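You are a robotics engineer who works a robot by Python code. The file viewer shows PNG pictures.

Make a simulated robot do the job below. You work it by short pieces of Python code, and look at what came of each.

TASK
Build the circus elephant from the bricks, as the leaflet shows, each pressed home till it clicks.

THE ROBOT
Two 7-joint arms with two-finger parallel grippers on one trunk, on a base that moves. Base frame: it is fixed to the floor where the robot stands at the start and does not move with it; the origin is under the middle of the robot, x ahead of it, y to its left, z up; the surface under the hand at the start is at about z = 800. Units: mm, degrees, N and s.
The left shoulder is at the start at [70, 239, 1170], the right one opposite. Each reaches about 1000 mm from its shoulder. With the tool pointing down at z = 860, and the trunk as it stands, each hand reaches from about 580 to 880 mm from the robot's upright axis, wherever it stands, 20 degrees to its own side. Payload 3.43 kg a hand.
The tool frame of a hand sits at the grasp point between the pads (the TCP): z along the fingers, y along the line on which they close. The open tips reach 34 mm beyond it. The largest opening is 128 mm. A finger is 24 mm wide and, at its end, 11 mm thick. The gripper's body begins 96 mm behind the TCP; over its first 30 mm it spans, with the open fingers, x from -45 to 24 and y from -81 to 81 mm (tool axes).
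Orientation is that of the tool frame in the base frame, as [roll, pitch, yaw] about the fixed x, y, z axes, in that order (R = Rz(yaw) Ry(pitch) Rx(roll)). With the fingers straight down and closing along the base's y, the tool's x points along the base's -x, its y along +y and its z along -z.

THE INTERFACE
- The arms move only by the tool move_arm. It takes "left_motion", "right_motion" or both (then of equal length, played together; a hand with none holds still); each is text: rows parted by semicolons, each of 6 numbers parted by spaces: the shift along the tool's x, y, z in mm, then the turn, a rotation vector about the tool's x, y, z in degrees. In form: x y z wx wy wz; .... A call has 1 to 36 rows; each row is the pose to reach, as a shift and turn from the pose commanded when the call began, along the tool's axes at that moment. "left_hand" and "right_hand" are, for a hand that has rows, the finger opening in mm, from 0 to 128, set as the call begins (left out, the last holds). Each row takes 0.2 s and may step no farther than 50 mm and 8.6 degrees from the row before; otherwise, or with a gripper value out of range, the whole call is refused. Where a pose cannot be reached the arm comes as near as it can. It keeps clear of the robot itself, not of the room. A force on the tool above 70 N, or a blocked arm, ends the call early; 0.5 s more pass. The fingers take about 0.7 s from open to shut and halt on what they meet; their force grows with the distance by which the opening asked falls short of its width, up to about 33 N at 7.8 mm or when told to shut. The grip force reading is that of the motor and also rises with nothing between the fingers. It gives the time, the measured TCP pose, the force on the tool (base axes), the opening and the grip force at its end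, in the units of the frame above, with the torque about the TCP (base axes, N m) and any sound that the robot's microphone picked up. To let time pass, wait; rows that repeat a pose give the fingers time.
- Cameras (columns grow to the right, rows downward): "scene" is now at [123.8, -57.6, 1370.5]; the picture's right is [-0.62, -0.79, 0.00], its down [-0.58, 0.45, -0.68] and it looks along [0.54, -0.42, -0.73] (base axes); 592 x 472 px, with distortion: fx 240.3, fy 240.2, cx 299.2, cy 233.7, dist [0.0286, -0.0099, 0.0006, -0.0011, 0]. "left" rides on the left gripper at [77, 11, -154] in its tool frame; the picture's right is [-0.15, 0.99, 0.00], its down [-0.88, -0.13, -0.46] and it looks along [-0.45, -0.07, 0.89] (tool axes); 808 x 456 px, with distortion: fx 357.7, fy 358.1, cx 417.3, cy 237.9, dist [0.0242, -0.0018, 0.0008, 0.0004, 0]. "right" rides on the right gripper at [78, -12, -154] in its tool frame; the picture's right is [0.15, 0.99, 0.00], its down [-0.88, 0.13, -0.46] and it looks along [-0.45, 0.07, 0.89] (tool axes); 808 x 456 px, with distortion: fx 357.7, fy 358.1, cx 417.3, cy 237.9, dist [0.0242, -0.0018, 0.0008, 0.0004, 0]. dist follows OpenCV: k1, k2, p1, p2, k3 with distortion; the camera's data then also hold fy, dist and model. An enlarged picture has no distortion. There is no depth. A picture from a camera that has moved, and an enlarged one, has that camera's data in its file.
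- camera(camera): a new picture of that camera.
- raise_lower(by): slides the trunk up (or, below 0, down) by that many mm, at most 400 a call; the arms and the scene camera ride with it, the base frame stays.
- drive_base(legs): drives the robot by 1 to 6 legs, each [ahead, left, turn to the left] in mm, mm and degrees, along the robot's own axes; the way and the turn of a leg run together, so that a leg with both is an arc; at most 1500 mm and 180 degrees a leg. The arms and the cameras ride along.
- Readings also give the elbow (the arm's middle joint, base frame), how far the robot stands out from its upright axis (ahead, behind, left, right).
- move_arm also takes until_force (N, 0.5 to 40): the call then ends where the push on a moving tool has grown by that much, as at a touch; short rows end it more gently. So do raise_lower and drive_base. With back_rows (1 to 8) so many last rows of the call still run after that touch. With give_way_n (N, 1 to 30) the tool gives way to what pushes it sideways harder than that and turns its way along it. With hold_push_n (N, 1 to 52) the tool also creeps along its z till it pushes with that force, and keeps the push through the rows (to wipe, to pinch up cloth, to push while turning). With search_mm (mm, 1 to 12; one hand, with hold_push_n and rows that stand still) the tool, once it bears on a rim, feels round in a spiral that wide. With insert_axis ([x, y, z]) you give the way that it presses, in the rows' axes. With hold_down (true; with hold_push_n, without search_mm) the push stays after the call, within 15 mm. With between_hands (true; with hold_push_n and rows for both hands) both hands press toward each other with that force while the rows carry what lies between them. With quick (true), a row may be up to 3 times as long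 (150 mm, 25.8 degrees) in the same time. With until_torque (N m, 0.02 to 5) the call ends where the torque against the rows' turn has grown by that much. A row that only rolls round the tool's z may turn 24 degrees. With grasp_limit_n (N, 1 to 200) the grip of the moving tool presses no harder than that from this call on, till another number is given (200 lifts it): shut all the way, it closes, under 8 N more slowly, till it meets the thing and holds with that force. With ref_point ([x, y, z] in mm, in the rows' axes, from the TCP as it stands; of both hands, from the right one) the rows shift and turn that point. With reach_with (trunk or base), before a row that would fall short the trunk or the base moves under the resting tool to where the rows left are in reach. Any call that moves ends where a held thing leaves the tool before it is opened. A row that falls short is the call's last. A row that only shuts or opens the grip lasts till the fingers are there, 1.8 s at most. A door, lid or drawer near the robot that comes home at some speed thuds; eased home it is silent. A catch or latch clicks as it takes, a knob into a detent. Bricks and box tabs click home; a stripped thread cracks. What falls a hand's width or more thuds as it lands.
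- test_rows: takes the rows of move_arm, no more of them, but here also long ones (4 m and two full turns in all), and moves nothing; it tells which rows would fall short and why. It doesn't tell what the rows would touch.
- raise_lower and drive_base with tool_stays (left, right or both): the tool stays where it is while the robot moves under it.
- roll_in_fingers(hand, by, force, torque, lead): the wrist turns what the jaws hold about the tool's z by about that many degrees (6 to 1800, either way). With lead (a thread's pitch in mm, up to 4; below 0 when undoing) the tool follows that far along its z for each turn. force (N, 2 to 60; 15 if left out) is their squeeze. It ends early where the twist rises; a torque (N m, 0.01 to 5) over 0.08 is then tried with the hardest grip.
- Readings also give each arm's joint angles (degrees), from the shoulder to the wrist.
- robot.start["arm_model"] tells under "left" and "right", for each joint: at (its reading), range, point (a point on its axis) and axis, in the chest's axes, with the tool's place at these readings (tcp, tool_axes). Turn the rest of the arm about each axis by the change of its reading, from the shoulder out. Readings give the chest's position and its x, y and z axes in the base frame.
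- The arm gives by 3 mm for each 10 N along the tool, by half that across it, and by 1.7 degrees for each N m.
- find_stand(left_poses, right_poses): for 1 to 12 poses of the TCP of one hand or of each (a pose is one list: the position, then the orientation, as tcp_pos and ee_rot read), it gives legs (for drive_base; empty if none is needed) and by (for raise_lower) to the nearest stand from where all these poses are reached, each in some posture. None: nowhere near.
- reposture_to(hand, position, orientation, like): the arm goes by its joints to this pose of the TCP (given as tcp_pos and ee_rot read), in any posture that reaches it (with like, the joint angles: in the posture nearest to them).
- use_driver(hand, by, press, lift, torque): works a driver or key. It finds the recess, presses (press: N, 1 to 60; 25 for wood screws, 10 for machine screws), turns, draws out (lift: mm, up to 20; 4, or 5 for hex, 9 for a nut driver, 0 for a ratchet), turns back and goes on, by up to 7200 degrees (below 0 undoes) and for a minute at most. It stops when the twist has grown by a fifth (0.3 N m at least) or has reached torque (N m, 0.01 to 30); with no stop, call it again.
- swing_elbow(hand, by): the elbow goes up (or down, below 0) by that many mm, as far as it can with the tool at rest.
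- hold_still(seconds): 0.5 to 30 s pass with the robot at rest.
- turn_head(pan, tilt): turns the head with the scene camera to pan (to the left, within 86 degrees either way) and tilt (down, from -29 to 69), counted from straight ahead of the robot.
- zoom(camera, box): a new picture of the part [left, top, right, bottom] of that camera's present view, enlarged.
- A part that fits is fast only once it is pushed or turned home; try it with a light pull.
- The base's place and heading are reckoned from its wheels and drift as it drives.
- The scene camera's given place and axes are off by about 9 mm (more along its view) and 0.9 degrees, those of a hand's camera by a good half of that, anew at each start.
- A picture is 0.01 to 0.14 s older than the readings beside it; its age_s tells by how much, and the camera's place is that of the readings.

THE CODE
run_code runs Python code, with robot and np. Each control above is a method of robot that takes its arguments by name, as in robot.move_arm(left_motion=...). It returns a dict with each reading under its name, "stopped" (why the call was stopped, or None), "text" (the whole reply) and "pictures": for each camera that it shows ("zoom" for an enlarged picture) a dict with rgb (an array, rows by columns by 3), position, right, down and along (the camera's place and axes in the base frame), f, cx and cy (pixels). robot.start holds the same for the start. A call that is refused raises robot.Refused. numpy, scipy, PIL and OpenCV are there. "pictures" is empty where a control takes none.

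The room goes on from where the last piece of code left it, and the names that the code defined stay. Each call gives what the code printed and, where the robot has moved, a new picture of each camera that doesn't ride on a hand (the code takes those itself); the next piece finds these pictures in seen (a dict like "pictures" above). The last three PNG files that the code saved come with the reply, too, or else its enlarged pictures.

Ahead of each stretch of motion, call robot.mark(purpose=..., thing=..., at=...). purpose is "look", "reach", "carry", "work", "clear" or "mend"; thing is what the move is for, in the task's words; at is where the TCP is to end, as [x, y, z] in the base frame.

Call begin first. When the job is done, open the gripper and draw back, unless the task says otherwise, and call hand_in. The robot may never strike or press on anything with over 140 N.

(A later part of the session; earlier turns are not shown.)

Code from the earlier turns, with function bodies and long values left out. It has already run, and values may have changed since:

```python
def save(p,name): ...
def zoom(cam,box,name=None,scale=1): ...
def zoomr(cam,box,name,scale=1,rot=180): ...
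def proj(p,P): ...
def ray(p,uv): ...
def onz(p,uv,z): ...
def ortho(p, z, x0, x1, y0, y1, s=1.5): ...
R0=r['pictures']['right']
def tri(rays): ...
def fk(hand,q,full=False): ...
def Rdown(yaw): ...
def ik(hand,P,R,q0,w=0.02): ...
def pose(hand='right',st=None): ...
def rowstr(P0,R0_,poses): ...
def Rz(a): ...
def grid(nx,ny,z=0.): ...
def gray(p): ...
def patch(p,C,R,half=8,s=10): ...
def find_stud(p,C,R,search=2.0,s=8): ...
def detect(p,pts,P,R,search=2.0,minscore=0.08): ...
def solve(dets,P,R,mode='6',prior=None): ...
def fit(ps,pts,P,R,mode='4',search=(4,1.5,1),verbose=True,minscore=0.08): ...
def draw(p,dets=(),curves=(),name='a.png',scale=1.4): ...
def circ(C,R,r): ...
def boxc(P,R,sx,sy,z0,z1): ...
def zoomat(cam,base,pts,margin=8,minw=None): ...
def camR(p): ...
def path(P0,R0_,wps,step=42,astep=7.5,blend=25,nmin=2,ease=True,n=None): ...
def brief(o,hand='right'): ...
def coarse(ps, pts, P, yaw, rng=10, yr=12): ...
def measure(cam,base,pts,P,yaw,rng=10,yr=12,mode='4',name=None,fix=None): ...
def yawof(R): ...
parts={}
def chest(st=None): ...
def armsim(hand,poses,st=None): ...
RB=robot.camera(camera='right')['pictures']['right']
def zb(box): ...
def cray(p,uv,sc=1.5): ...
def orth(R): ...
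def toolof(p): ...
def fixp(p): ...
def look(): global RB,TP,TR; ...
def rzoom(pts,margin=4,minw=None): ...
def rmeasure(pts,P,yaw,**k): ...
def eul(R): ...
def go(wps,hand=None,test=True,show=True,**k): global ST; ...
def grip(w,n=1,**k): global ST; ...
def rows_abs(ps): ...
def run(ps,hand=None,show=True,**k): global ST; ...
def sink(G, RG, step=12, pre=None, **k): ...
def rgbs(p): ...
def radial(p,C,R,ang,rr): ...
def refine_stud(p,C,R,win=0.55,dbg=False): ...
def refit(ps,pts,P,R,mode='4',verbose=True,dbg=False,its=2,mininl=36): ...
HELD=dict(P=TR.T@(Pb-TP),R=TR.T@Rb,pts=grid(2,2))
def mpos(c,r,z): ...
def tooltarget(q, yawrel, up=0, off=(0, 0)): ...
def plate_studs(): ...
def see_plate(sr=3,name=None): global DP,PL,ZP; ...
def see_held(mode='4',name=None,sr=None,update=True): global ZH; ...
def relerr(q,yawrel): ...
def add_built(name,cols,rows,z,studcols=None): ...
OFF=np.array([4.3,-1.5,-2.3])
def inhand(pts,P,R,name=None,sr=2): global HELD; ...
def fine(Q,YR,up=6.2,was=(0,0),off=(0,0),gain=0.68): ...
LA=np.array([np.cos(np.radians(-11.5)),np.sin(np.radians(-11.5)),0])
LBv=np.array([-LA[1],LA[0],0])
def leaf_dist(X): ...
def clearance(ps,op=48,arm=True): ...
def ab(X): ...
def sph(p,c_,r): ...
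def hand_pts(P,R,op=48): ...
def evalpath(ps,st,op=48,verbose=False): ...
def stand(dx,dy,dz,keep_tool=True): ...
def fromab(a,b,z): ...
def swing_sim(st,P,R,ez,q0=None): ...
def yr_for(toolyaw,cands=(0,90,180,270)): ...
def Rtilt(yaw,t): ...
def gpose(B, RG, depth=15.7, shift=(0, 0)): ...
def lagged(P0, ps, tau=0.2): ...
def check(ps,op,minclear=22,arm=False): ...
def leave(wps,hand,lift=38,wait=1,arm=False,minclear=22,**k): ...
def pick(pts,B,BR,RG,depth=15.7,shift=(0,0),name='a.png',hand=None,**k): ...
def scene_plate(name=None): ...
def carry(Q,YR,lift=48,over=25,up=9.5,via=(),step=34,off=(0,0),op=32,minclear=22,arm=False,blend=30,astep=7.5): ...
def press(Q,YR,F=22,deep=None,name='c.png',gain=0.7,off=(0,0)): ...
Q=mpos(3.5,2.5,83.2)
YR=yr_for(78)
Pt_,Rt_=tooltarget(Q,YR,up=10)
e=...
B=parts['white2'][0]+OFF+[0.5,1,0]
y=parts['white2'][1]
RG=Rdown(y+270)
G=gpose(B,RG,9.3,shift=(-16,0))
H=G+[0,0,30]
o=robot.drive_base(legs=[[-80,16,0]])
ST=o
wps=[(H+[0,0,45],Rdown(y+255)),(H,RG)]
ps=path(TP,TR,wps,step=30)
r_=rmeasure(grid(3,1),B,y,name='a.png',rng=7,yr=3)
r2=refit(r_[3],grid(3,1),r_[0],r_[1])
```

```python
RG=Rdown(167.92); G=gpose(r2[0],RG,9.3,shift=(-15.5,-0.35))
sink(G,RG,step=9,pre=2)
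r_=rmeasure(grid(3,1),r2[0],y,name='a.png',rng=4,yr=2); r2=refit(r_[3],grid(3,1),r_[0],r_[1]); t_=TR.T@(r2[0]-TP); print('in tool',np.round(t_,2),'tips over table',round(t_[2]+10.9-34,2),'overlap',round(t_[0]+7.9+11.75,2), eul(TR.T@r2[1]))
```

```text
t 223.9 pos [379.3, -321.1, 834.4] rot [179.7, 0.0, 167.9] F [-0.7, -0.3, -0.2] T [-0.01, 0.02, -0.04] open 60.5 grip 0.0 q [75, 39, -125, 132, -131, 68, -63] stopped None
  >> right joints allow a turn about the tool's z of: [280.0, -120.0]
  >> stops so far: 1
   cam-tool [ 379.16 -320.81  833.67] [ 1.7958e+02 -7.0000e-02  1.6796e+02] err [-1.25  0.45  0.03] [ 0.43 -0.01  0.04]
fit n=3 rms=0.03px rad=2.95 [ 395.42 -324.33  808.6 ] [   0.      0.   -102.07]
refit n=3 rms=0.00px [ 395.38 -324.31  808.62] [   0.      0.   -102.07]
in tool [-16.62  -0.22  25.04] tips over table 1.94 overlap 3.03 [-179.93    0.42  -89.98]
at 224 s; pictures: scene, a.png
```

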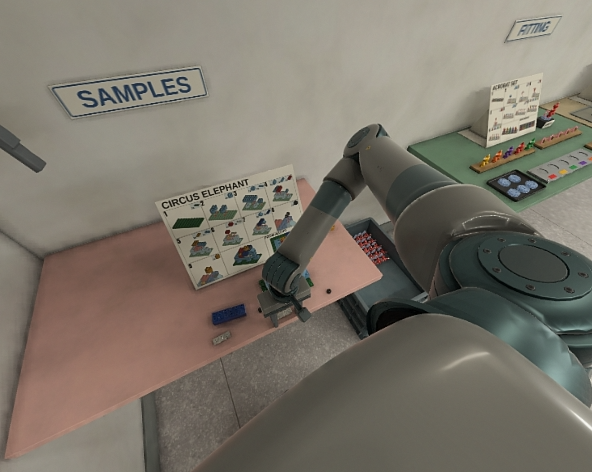

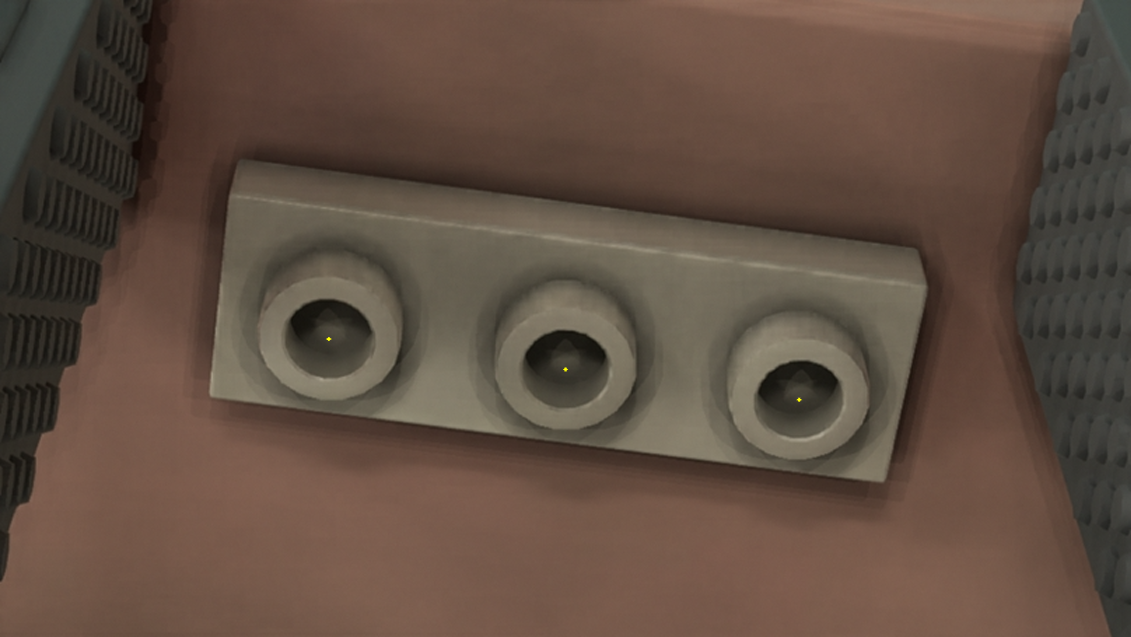

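```python
o=robot.move_arm(right_motion='-1.0 0 0.5 0 0 0'); ST=o; look()
r2=refit(rzoom(r2[0]+grid(3,1)@r2[1].T,18),grid(3,1),*fit(rzoom(r2[0]+grid(3,1)@r2[1].T,18),grid(3,1),r2[0],r2[1],'4',search=(3,1),verbose=False)[:2]); t_=TR.T@(r2[0]-TP); ov=t_[0]+7.9+11.75
print('in tool',np.round(t_,2),'tips over table',round(t_[2]+10.9-34,2),'overlap',round(ov,2))
if 3.3<ov<5:
    grip(0,grasp_limit_n=16); inhand(grid(3,1),r2[0],r2[1],'a.png',sr=3); print('overlap',HELD['P'][0]+7.9+11.75)
```

```text
refit n=3 rms=0.03px [ 395.95 -324.81  809.39] [   0.      0.   -102.23]
in tool [-16.01  -0.24  24.82] tips over table 1.72 overlap 3.64
t 225.3 pos [381.0, -319.9, 834.7] rot [-180.0, 0.0, 167.8] F [1.3, 1.3, 1.5] T [-0.01, 0.0, 0.04] open 47.2 grip 15.9 q [75, 39, -125, 132, -131, 68, -63] stopped None
  >> right joints allow a turn about the tool's z of: [280.0, -120.0]
  >> stops so far: 1
held n=3 [-15.23  -0.35  24.73] [-1.7992e+02 -1.0000e-02 -9.0130e+01]
overlap 4.420726349178057
at 225 s; pictures: scene, a.png
```

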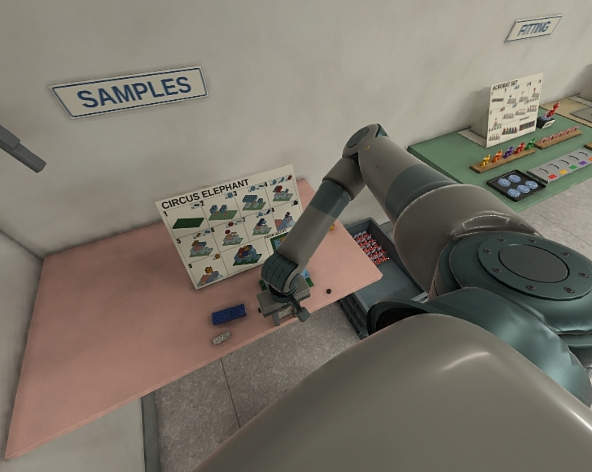

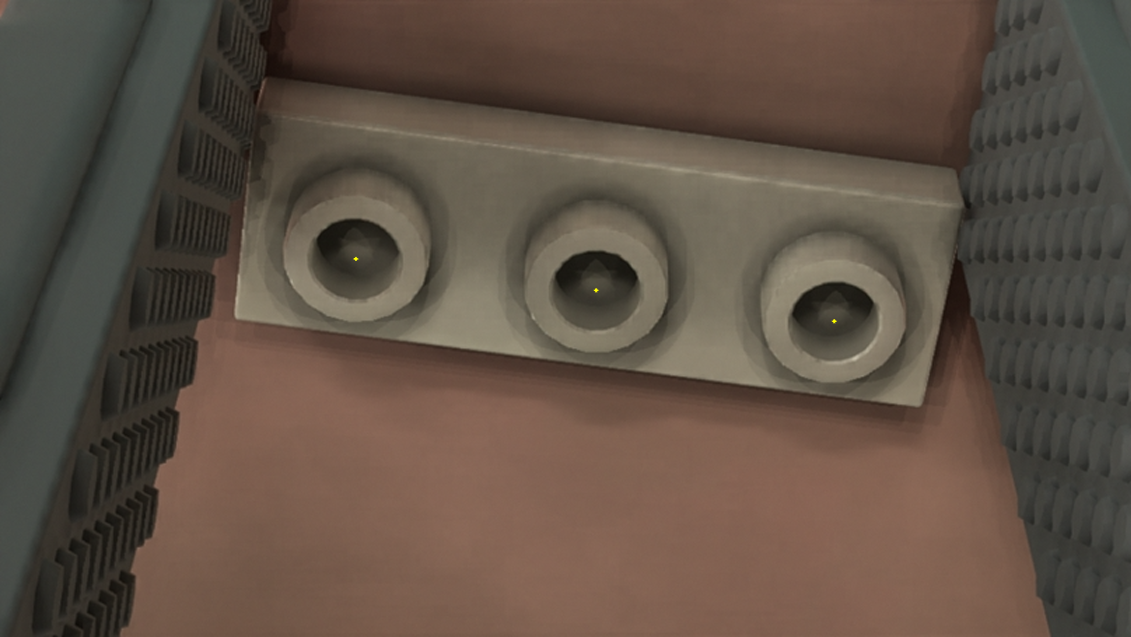

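```python
Q=mpos(6,1,44.8); YR=5.0
PL=(np.array([472.5,-387.5,809.2]),Rz(-101.8))
robot.mark(purpose='carry',thing='white 1x3 plate (near tusk)',at=tooltarget(Q,YR,up=4.5,off=(1,-2.3))[0].tolist())
Pa,Ra=tooltarget(Q,YR,up=14,off=(0,-30)); Pb_,Rb_=tooltarget(Q,YR,up=8.5,off=(3,-10))
ps=[(TP+[0,0,h],TR) for h in (6,20)]+path(TP+[0,0,20],TR,[(TP+[0,0,58],TR),(Pa,Ra),(Pb_,Rb_)],step=24,blend=25)
check(ps,48); run(ps)
see_plate(sr=4,name='a.png'); see_held(name='b.png',sr=1.5); e,w=relerr(Q,YR)
zoom('scene',[235,250,335,330],'c.png',1.8)
```

```text
rows 9 leaflet clearance 161
t 227.7 pos [418.9, -406.6, 890.4] rot [179.9, 0.2, 173.2] F [-0.7, 0.1, 0.4] T [-0.01, -0.04, 0.01] open 47.1 grip 15.2 q [86, 54, -125, 133, -121, 65, -86] stopped None
  >> right joints allow a turn about the tool's z of: [270.0, -90.0]
  >> stops so far: 1
   cam-tool [ 418.63 -407.41  890.02] [1.7982e+02 1.4000e-01 1.7326e+02] err [-0.03 -2.62  2.76] [ 0.17 -0.24  0.19]
refit n=17 rms=0.14px [ 473.96 -388.07  808.9 ] [ 3.0000e-02 -1.2000e-01 -1.0173e+02]
held n=3 in tool [-15.2   -0.37  24.64] moved [ 0.03 -0.02 -0.1 ] [-0.    0.   -0.03]
brick vs seat [  5.26 -10.99  11.67] deg [0.17 0.33 0.14]
at 228 s; pictures: scene, a.png, b.png, c.png
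```

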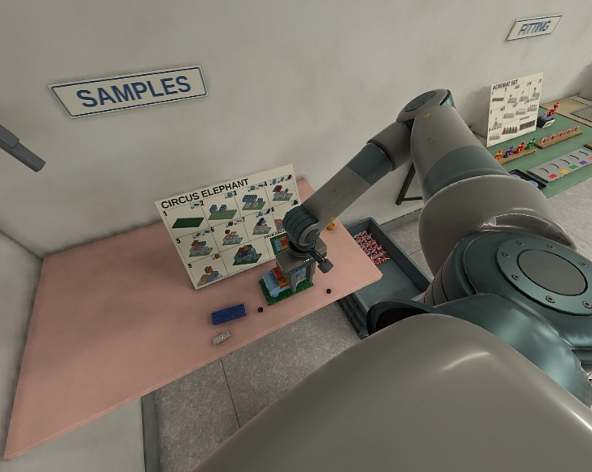

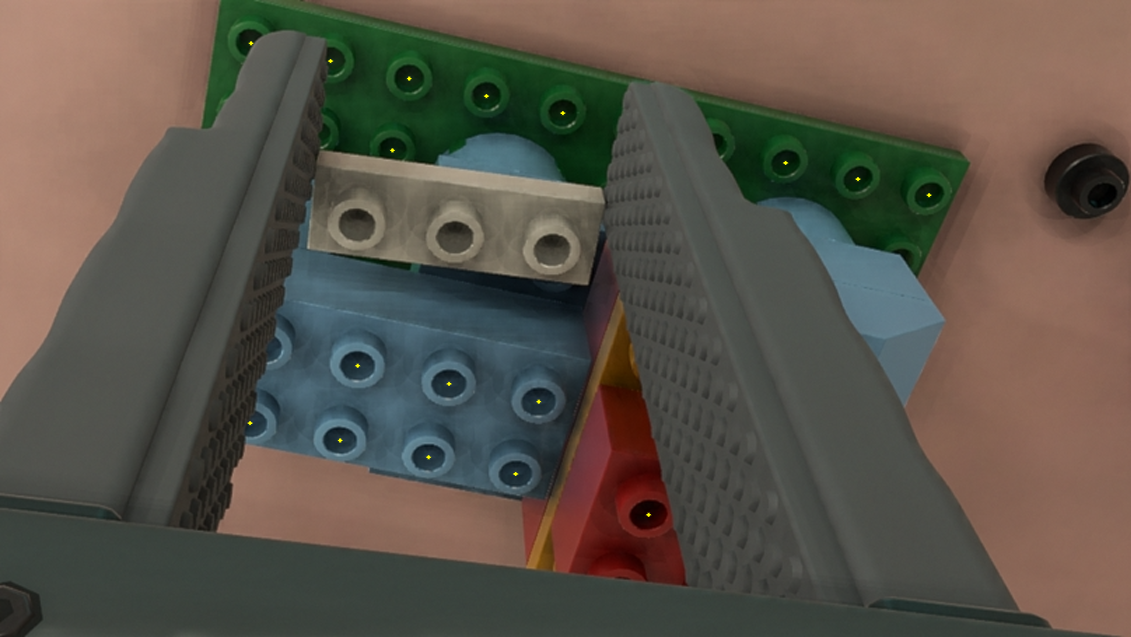

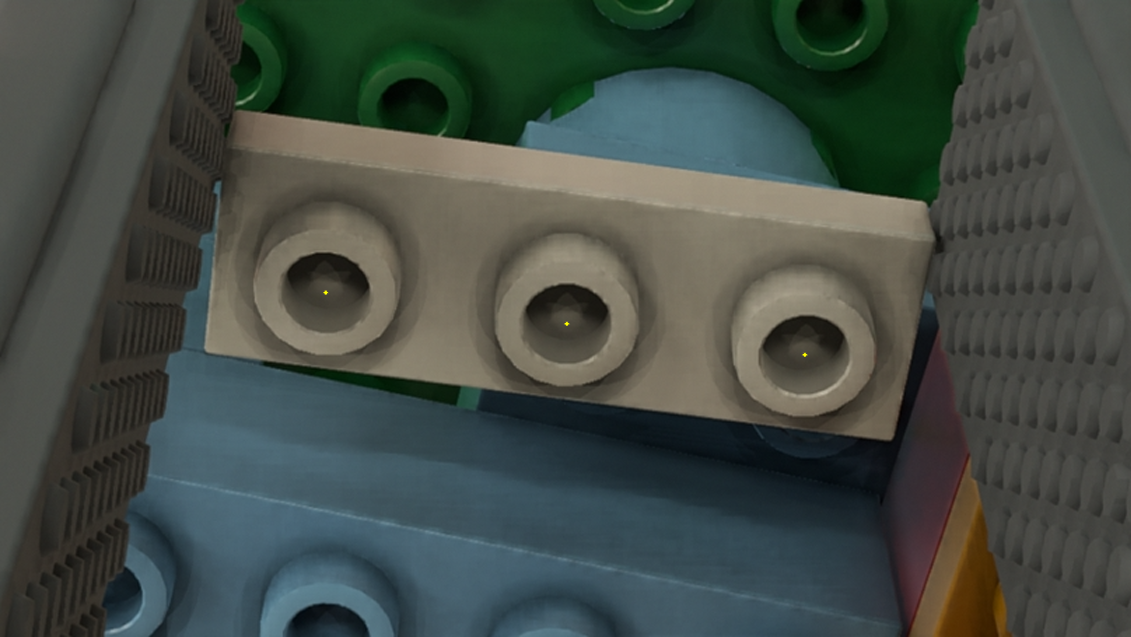

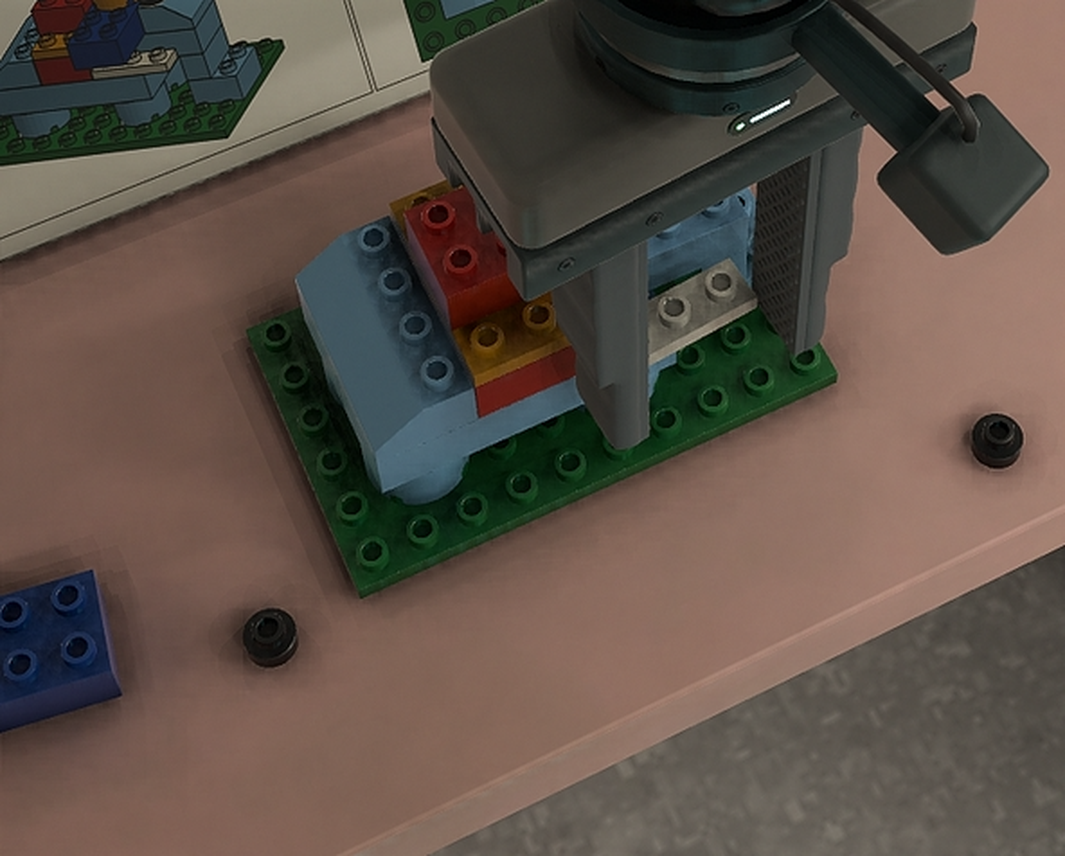

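```python
def tt(e_,d_,up,yr=None): return tooltarget(Q,YR if yr is None else yr,up=up,off=(e_,d_))
run([tt(3.8,-8,9.5),tt(2.4,-5,7.5),tt(1.9,-3.2,6.4)])
see_plate(); see_held(name='b.png',sr=1.5); e,w=relerr(Q,YR); print(PL[0])
```

```text
t 228.7 pos [427.8, -404.7, 884.1] rot [-179.8, -0.1, 172.8] F [0.0, -0.9, -0.2] T [0.0, -0.02, 0.0] open 47.1 grip 15.7 q [85, 53, -125, 131, -120, 64, -87] stopped None
  >> right joints allow a turn about the tool's z of: [270.0, -90.0]
  >> stops so far: 1
   cam-tool [ 428.25 -405.22  883.97] [-179.84   -0.23  172.88] err [ 1.2   0.33 -0.82] [-0.01  0.17 -0.24]
refit n=18 rms=0.17px [ 475.33 -388.12  809.57] [ 8.0000e-02 -5.0000e-02 -1.0183e+02]
held n=3 in tool [-15.25  -0.36  24.74] moved [-0.05  0.01  0.1 ] [-0.    0.    0.01]
brick vs seat [ 1.61 -3.37  4.82] deg [-0.21 -0.11 -0.15]
[ 475.32659731 -388.11822024  809.57029211]
at 229 s; pictures: scene, b.png
```

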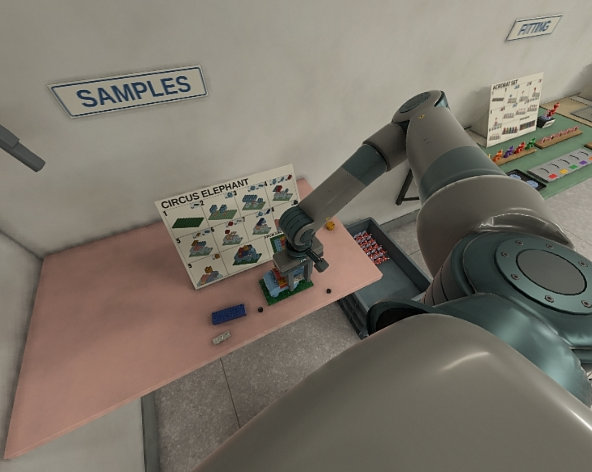

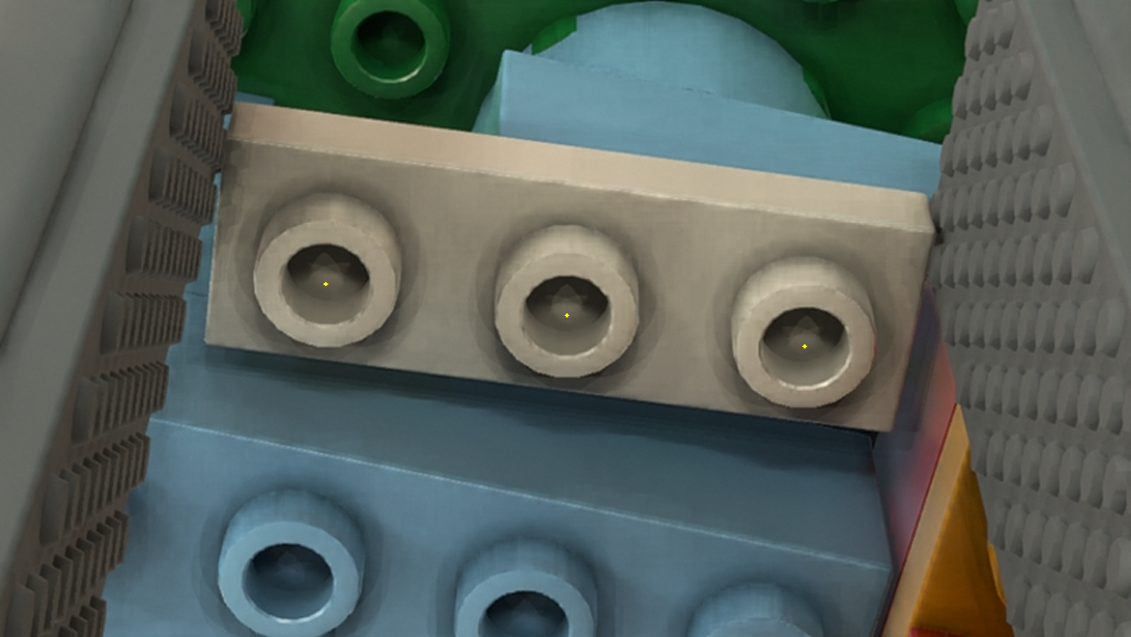

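```python
run([tt(1.2,-2.0,4.9),tt(1.1,-1.9,4.5),tt(1.1,-1.9,4.0)])
see_plate(); see_held(name='b.png',sr=1.5); e,w=relerr(Q,YR); print(PL[0])
```

```text
t 229.5 pos [429.2, -405.2, 883.7] rot [180.0, 0.2, 173.2] F [-0.9, 0.0, 1.1] T [0.01, 0.03, 0.03] open 47.1 grip 15.7 q [85, 53, -124, 131, -120, 64, -87] stopped None
  >> right joints allow a turn about the tool's z of: [270.0, -90.0]
  >> stops so far: 1
   cam-tool [ 429.47 -406.12  881.98] [-1.7998e+02  1.4000e-01  1.7329e+02] err [-0.21 -1.03 -1.11] [ 0.03 -0.15  0.26]
refit n=18 rms=0.14px [ 475.26 -389.08  808.31] [ 1.0000e-02 -1.3000e-01 -1.0191e+02]
held n=3 in tool [-15.27  -0.36  24.79] moved [-0.02  0.    0.05] [0.   0.   0.02]
brick vs seat [ 1.2  -1.98  4.08] deg [0.21 0.14 0.33]
[ 475.26202348 -389.08251396  808.30667251]
at 229 s; pictures: scene, b.png
```

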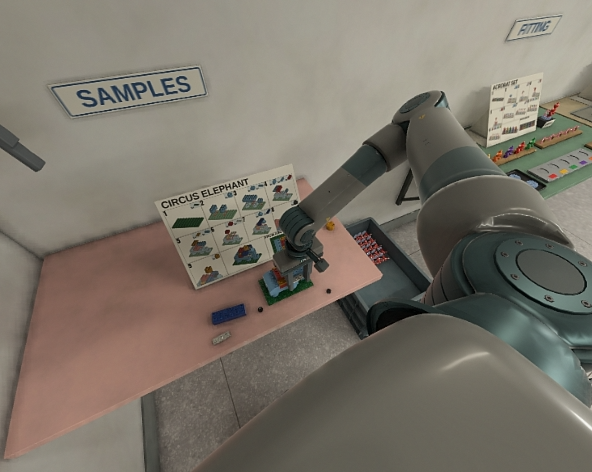

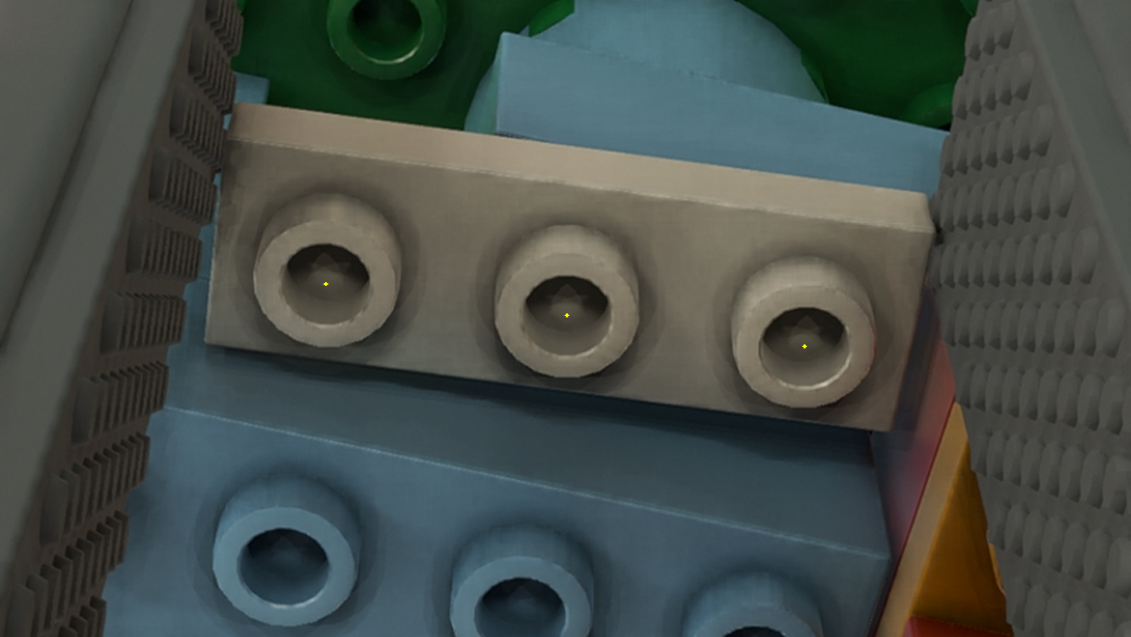

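```python
WP=(TP+TR@HELD['P'],TR@HELD['R'])
def see_loose(pts,name='b.png',mode='4',sr=2.5):
    global WP
    P=PL[0]+PL[1]@WL[0]; R=PL[1]@WL[1]
    z=rzoom(P+pts@R.T,22)
    P,R,d=fit(z,pts,P,R,mode,search=(sr,1),verbose=False); P,R,d=refit(z,pts,P,R,mode,verbose=False)
    q=PL[1].T@(P-PL[0]); r=PL[1].T@R
    print('loose n=%d vs seat'%len(d),np.round(q-Q,2),eul(r))
    draw(z,d,name=name); return q,r
WL=(PL[1].T@(WP[0]-PL[0]),PL[1].T@WP[1])
grip(56,n=2)
see_plate(); WL=see_loose(grid(3,1))
zoom('scene',[235,250,335,330],'c.png',1.8)
```

```text
t 230.2 pos [429.5, -405.1, 883.7] rot [180.0, 0.1, 173.2] F [0.4, 0.6, -0.2] T [0.04, -0.02, 0.03] open 56.1 grip 0.0 q [85, 53, -124, 131, -120, 64, -87] stopped None
  >> right joints allow a turn about the tool's z of: [270.0, -90.0]
  >> stops so far: 1
refit n=22 rms=0.14px [ 474.84 -387.75  809.92] [ 5.0000e-02 -1.3000e-01 -1.0201e+02]
loose n=2 vs seat [-0.12  0.33 -6.93] [ 0.21  0.12 -0.05]
at 230 s; pictures: scene, b.png, c.png
```

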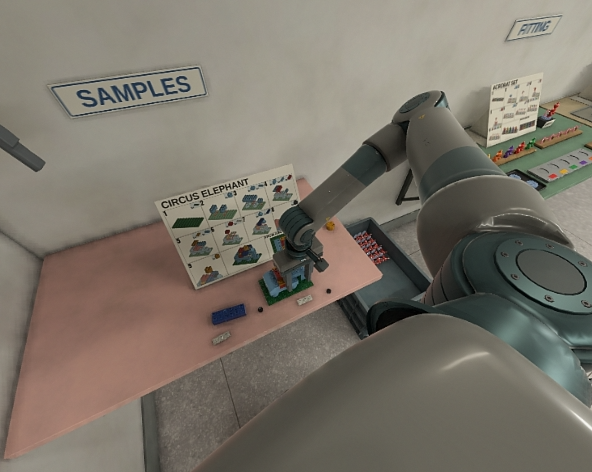

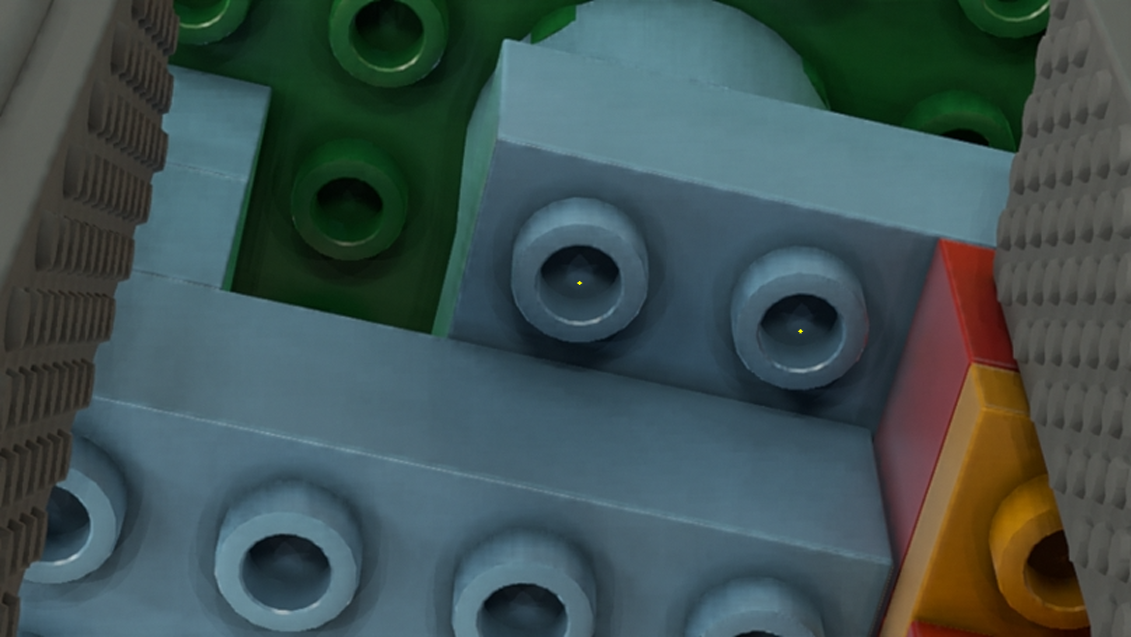

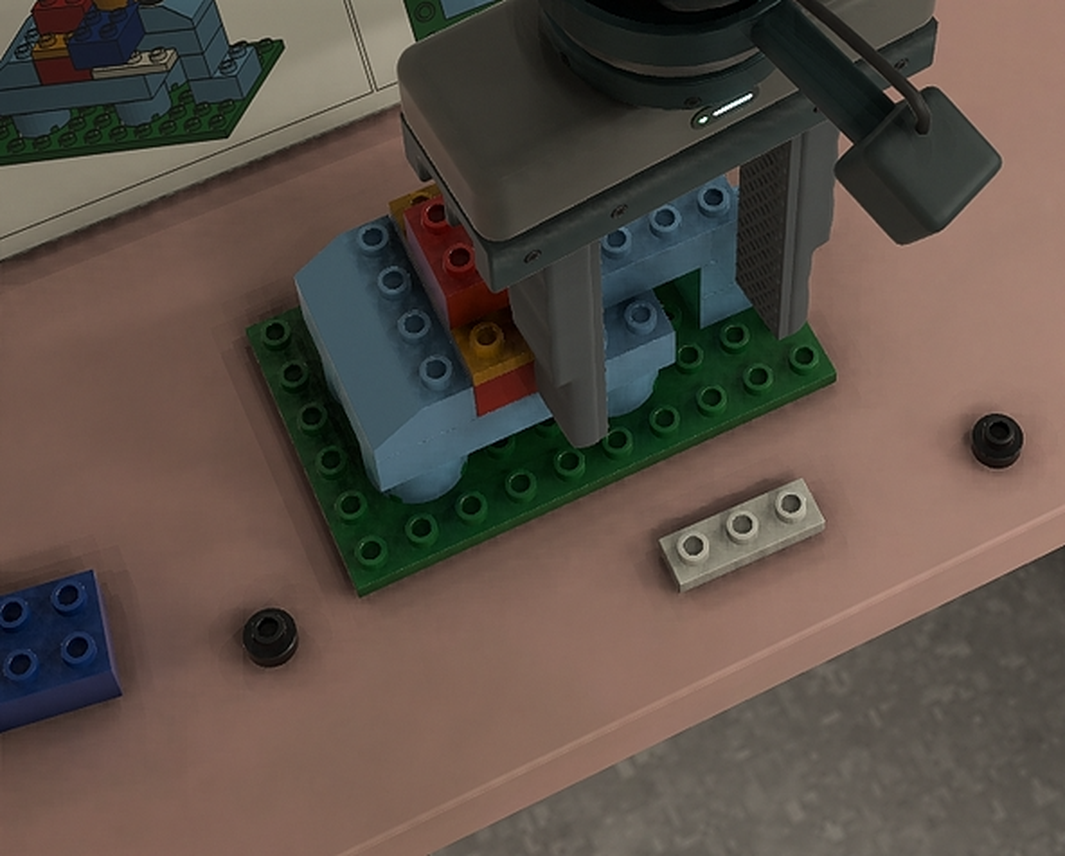

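```python
save(RB,'b.png')
SB=robot.camera(camera='scene')['pictures']['scene']; zs=zoom('scene',[235,250,335,330])
W=onz(zs,np.array([[692,546],[791,503]])/1.8,806.5); c0=onz(zs,np.array([[370,550]])/1.8,806.5)[0]
offs=PL[0]+PL[1]@mpos(0,0,0)-c0; Wc=W.mean(0)+offs; u=W[1]-W[0]; y=np.degrees(np.arctan2(u[1],u[0])); print(Wc,y,offs)
r_=rmeasure(grid(3,1),Wc,y,name='a.png',rng=7,yr=6)
print(ab(onz(R0,[[285,62],[240,300]],800)+[4.3,-1.5,0]), ab(r_[0]))
```

```text
[ 390.16550953 -400.23756396  809.72138643] -103.14010536751981 [-7.76763122  0.73655412  3.22138643]
fit n=3 rms=0.03px rad=2.94 [ 389.67 -399.85  809.77] [   0.      0.   -103.59]
[[-231.  -161.9  800. ]
 [  91.9 -166.5  800. ]] [[-196.1  119.5  809.8]]
at 230 s; pictures: b.png, a.png
```

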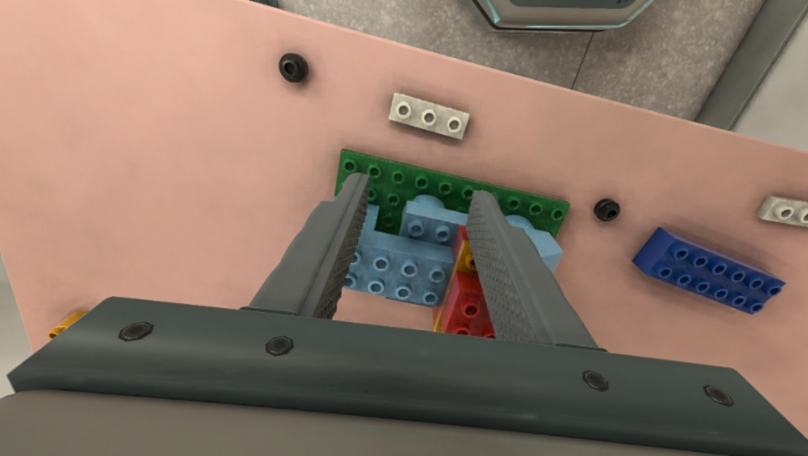

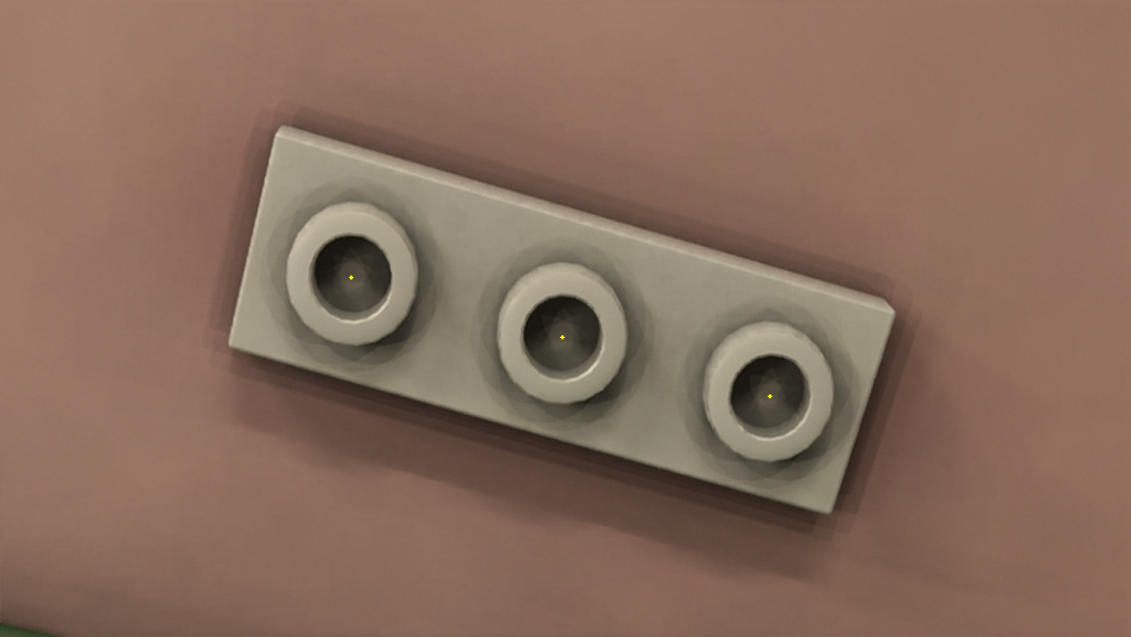

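```python
B=r_[0]; RG=Rdown(166.4); G=gpose(B,RG,9.0,shift=(-5,-0.35)); H=G+[0,0,22]
robot.mark(purpose='mend',thing='white 1x3 plate (near tusk), pick it up again',at=G.tolist())
go([(TP+(H-TP)*[0.55,0.55,0.0],Rdown(170)),(H,RG)],hand=60,step=16)
r_=rmeasure(grid(3,1),B,-103.6,rng=5,yr=2); r2=refit(r_[3],grid(3,1),r_[0],r_[1])
G=gpose(r2[0],RG,8.9,shift=(-5,-0.35)); sink(G,RG,step=9)
r_=rmeasure(grid(3,1),r2[0],-103.6,rng=4,yr=2); r2=refit(r_[3],grid(3,1),r_[0],r_[1]); t_=TR.T@(r2[0]-TP); print('in tool',np.round(t_,2),'tips over table',round(t_[2]+10.9-34,2))
assert t_[2]+10.9-34<3.6 and np.linalg.norm(ST['right_wrist_force'])<4
grip(0,grasp_limit_n=200); inhand(grid(3,1),r2[0],r2[1],'a.png',sr=3)
ZG=TP[2]
Rb=Rz(-101.6); Rt_=Rb@HELD['R'].T; Pb=fromab(-110,-150,809.5+9); Pt_=Pb-Rt_@HELD['P']
robot.mark(purpose='mend',thing='white 1x3 plate (near tusk), to the table edge for a new grip',at=(Pt_-[0,0,9]).tolist())
ps=[(TP+[0,0,h],TR) for h in (6,20)]+path(TP+[0,0,20],TR,[(TP+[0,0,38],TR),(Pt_+[0,0,24],Rt_),(Pt_,Rt_)],step=36)
check(ps,48); run(ps); see_held(name='a.png',sr=1.5); save(RB,'b.png')
ZE=rzoom(np.array([fromab(-170,-164,798),fromab(-40,-164,798)]),15); draw(ZE,curves=[np.array([fromab(-200,-163.6,798.6),fromab(0,-163.6,798.6)])],name='c.png')
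```

```text
t 232.0 pos [384.9, -398.5, 856.1] rot [-179.9, 0.4, 166.5] F [0.6, 0.2, 0.1] T [0.0, 0.0, -0.01] open 60.3 grip 0.0 q [78, 53, -124, 135, -130, 67, -74] stopped None
  >> right joints allow a turn about the tool's z of: [290.0, -110.0]
  >> stops so far: 1
   cam-tool [ 384.16 -399.18  855.6 ] [-179.89    0.38  166.48] err [-0.74 -0.84 -1.17] [-0.19 -0.34  0.08]
fit n=3 rms=0.03px rad=2.95 [ 389.16 -400.74  809.24] [   0.      0.   -103.51]
refit n=3 rms=0.04px [ 389.2  -400.73  809.09] [   0.     0.  -103.5]
t 233.4 pos [385.3, -398.3, 834.8] rot [179.9, -0.1, 166.5] F [0.5, -0.3, 0.4] T [0.01, -0.01, -0.03] open 60.3 grip 0.1 q [76, 52, -125, 132, -131, 64, -74] stopped None
  >> right joints allow a turn about the tool's z of: [300.0, -110.0]
  >> stops so far: 1
   cam-tool [ 385.82 -398.67  834.48] [ 1.7985e+02 -1.1000e-01  1.6644e+02] err [1.39 0.54 0.28] [0.17 0.07 0.04]
fit n=3 rms=0.09px rad=2.96 [ 390.82 -400.39  809.12] [   0.      0.   -103.58]
refit n=3 rms=0.03px [ 390.81 -400.37  809.09] [   0.      0.   -103.56]
in tool [-5.31 -0.55 25.37] tips over table 2.27
t 234.4 pos [385.1, -398.8, 835.0] rot [179.9, -0.3, 166.6] F [0.5, -1.0, -0.8] T [0.0, -0.01, -0.04] open 47.0 grip 32.7 q [76, 52, -125, 132, -131, 64, -74] stopped None
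  >> right joints allow a turn about the tool's z of: [300.0, -110.0]
  >> stops so far: 1
held n=3 [-5.38 -0.34 25.18] [-1.7974e+02  1.7000e-01 -8.9990e+01]
rows 13 leaflet clearance 138
t 238.0 pos [415.3, -679.5, 842.7] rot [-179.9, 0.1, 168.0] F [-1.0, -0.4, 0.4] T [0.0, -0.01, -0.01] open 47.0 grip 32.8 q [78, 83, -119, 109, -108, 52, -135] stopped None
  >> right joints allow a turn about the tool's z of: [310.0, -30.0]
  >> stops so far: 1
   cam-tool [ 416.59 -679.76  842.87] [-1.7994e+02 -1.6000e-01  1.6816e+02] err [ 1.39 -0.03 -0.83] [-0.24 -0.05 -0.25]
held n=3 in tool [-5.36 -0.33 25.15] moved [ 0.03  0.01 -0.03] [ 0.   -0.   -0.01]
at 238 s; pictures: scene, a.png, b.png, c.png
```

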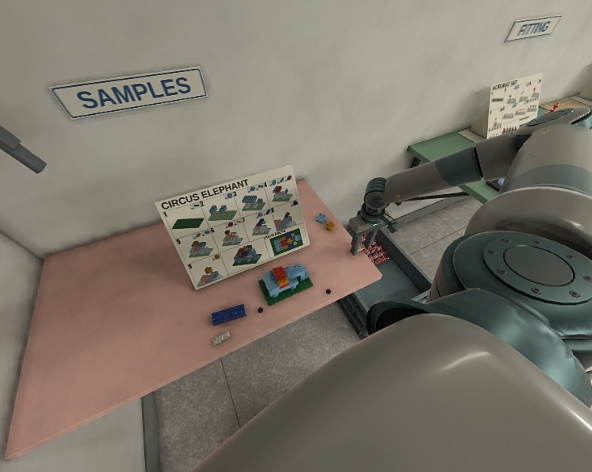

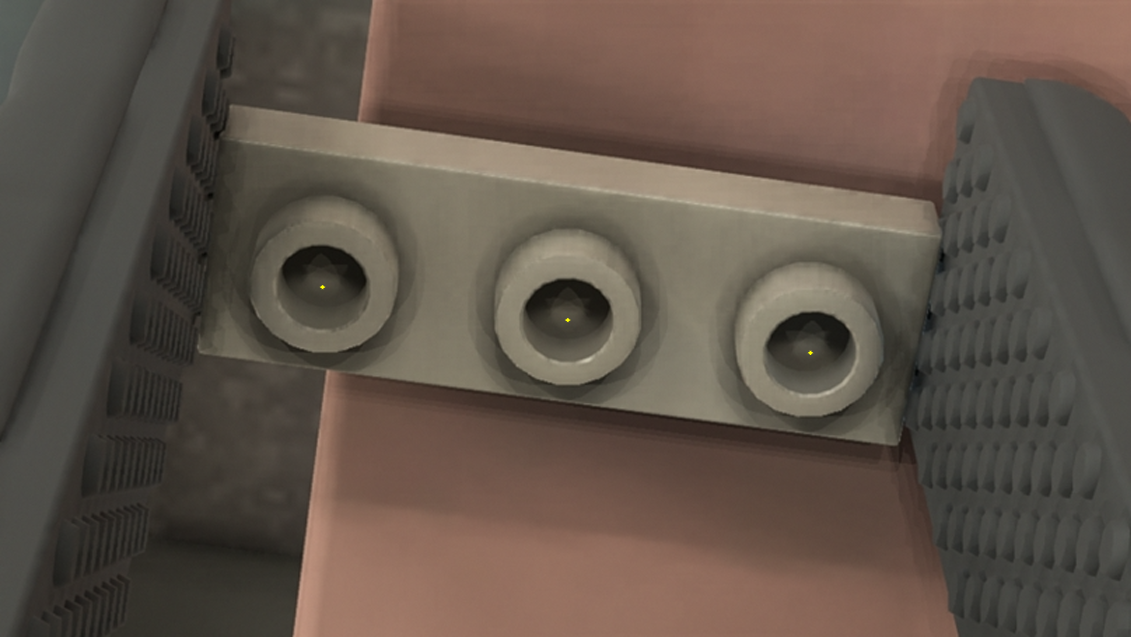

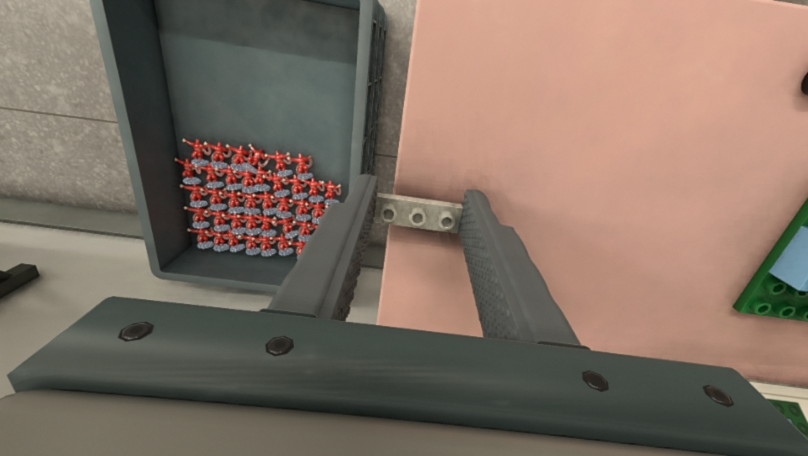

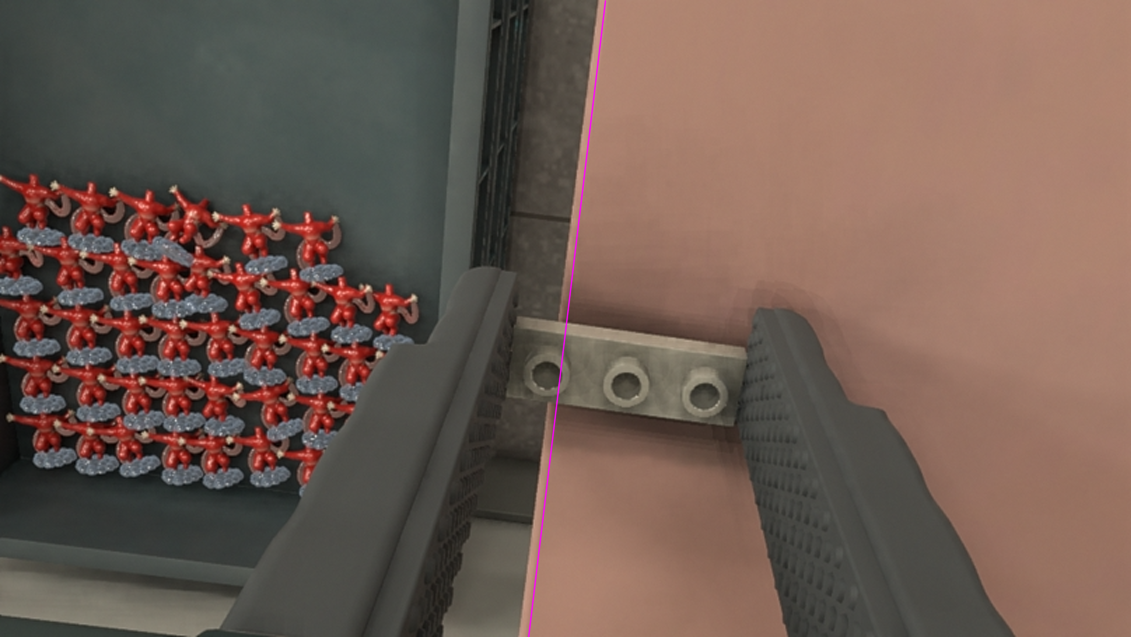

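```python
TH=np.radians(30); cv_=np.array([np.cos(TH),0,-np.sin(TH)]); tv_=np.array([-np.sin(TH),0,-np.cos(TH)])
RTG=np.stack([[0,-1,0],-cv_,tv_],1).astype(float)   # tool axes in the white plate's frame
A_=np.array([-4.7,0,0]); Bc=np.array([23.9,0,-10.9])
def tgrip(P,R,L=2.8,side=-6.0,back=0,dc=0):
    q=cv_*((cv_@A_+cv_@Bc)/2+dc-0.36)+tv_*(tv_@A_+L-34-back)+np.array([0,side,0])
    return P+R@q,R@RTG
Pw=fromab(-110,-152.5,809.5); Rw=Rz(-101.6)
seq=[tgrip(Pw,Rw,back=22),tgrip(Pw,Rw),(tgrip(Pw,Rw)[0]+[0,0,60],Rw@RTG),tgrip(PL[0]+PL[1]@mpos(6,1,44.8),PL[1]),tgrip(PL[0]+PL[1]@mpos(6,4,44.8),PL[1],side=6)]
for s_ in seq: print(np.round(s_[0]),eul(s_[1]))
print(robot.test_rows(right_motion=rows_abs(seq))['text'])
ps=path(TP,TR,seq,step=30,blend=1)
for q,e_,pp in armsim('right',ps)[::3]: print(np.round(q),round(e_,1),np.round(pp[3]))
```

```text
[ 407. -716.  848.] [150.    0.  168.4]
[ 409. -705.  829.] [150.    0.  168.4]
[ 409. -705.  889.] [150.    0.  168.4]
[ 436. -428.  874.] [1.5013e+02 5.0000e-02 1.6799e+02]
[ 494. -440.  875.] [1.5013e+02 5.0000e-02 1.6799e+02]
right hand would fall short: row 1, 2, 3 (row 1: joint 7 at its end (1 is at the shoulder); short by 12.0 mm and 8.0 degrees; another posture of the arm reaches the last pose; with reach_with the robot looks for a place from which the rows are in reach)
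[  78.   84. -119.  106. -100.   49. -143.] 0.0 [ 169. -794. 1295.]
[ -22.   66.    8.   93.  -90.   73. -172.] 15.2 [  65. -765. 1158.]
[ -21.   61.   17.   94.  -90.   83. -172.] 16.6 [  55. -751. 1130.]
[ -19.   57.   15.  103.  -92.   83. -167.] 0.0 [  55. -737. 1105.]
[ -14.   54.    7.  113.  -99.   81. -154.] 0.0 [  68. -719. 1076.]
[  -8.   48.   -2.  121. -108.   83. -143.] 0.0 [  93. -688. 1036.]
[   3.   44.   -9.  115. -110.   86. -142.] 0.0 [ 147. -665. 1017.]
at 238 s; pictures: scene
```

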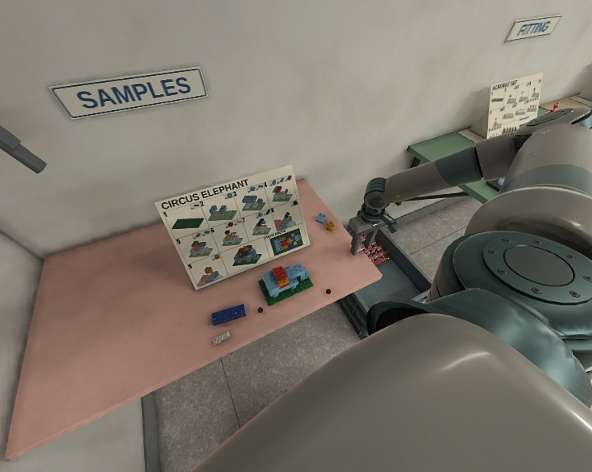

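```python
RTG=np.stack([[0,1,0],cv_,tv_],1).astype(float); print(np.linalg.det(RTG))
def tgrip(P,R,L=2.8,side=-6.0,back=0,dc=0):
    q=cv_*((cv_@A_+cv_@Bc)/2+dc+0.36)+tv_*(tv_@A_+L-34-back)+np.array([0,side,0])
    return P+R@q,R@RTG
seq=[(TP+[0,0,25],Rdown(110)),(TP+[0,0,25],Rdown(40)),tgrip(Pw,Rw,back=25),tgrip(Pw,Rw),(tgrip(Pw,Rw)[0]+[0,0,60],Rw@RTG),tgrip(PL[0]+PL[1]@mpos(6,1,44.8),PL[1]),tgrip(PL[0]+PL[1]@mpos(6,4,44.8),PL[1],side=6)]
for s_ in seq: print(np.round(s_[0]),eul(s_[1]))
print(robot.test_rows(right_motion=rows_abs(seq))['text'])
ps=path(TP,TR,seq,step=30,blend=1)
for q,e_,pp in armsim('right',ps)[::4]: print(np.round(q),round(e_,1),np.round(pp[3]))
```

```text
1.0
[ 417. -680.  868.] [180.   0. 110.]
[ 417. -680.  868.] [180.   0.  40.]
[ 407. -718.  850.] [-150.     0.   -11.6]
[ 409. -706.  829.] [-150.     0.   -11.6]
[ 409. -706.  889.] [-150.     0.   -11.6]
[ 435. -429.  874.] [-1.5013e+02 -5.0000e-02 -1.2010e+01]
[ 494. -441.  874.] [-1.5013e+02 -5.0000e-02 -1.2010e+01]
every row is in reach
[  78.   82. -119.  108. -107.   53. -132.] 0.0 [ 179. -792. 1293.]
[  79.   84. -117.  109. -106.   55. -103.] 0.0 [ 172. -793. 1297.]
[  79.   84. -116.  110. -106.   56.  -74.] 0.0 [ 166. -795. 1299.]
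[  79.   85. -115.  110. -106.   56.  -45.] 0.0 [ 165. -795. 1299.]
[  78.   85. -115.  110. -105.   56.  -16.] 0.0 [ 165. -795. 1298.]
[  76.   86. -114.  100.  -83.   51.  -15.] 0.0 [ 156. -796. 1299.]
[  72.   86. -115.   90.  -56.   48.  -19.] 0.0 [ 149. -797. 1296.]
[  72.   89. -114.   90.  -50.   48.  -14.] 0.0 [ 134. -799. 1301.]
[  74.   87. -113.  106.  -65.   41.    8.] 0.0 [ 143. -798. 1300.]
[  74.   79. -115.  118.  -88.   33.   40.] 0.0 [ 202. -786. 1281.]
[  74.   69. -113.  115.  -92.   33.   49.] 0.0 [ 267. -761. 1264.]
at 238 s; pictures: scene
```

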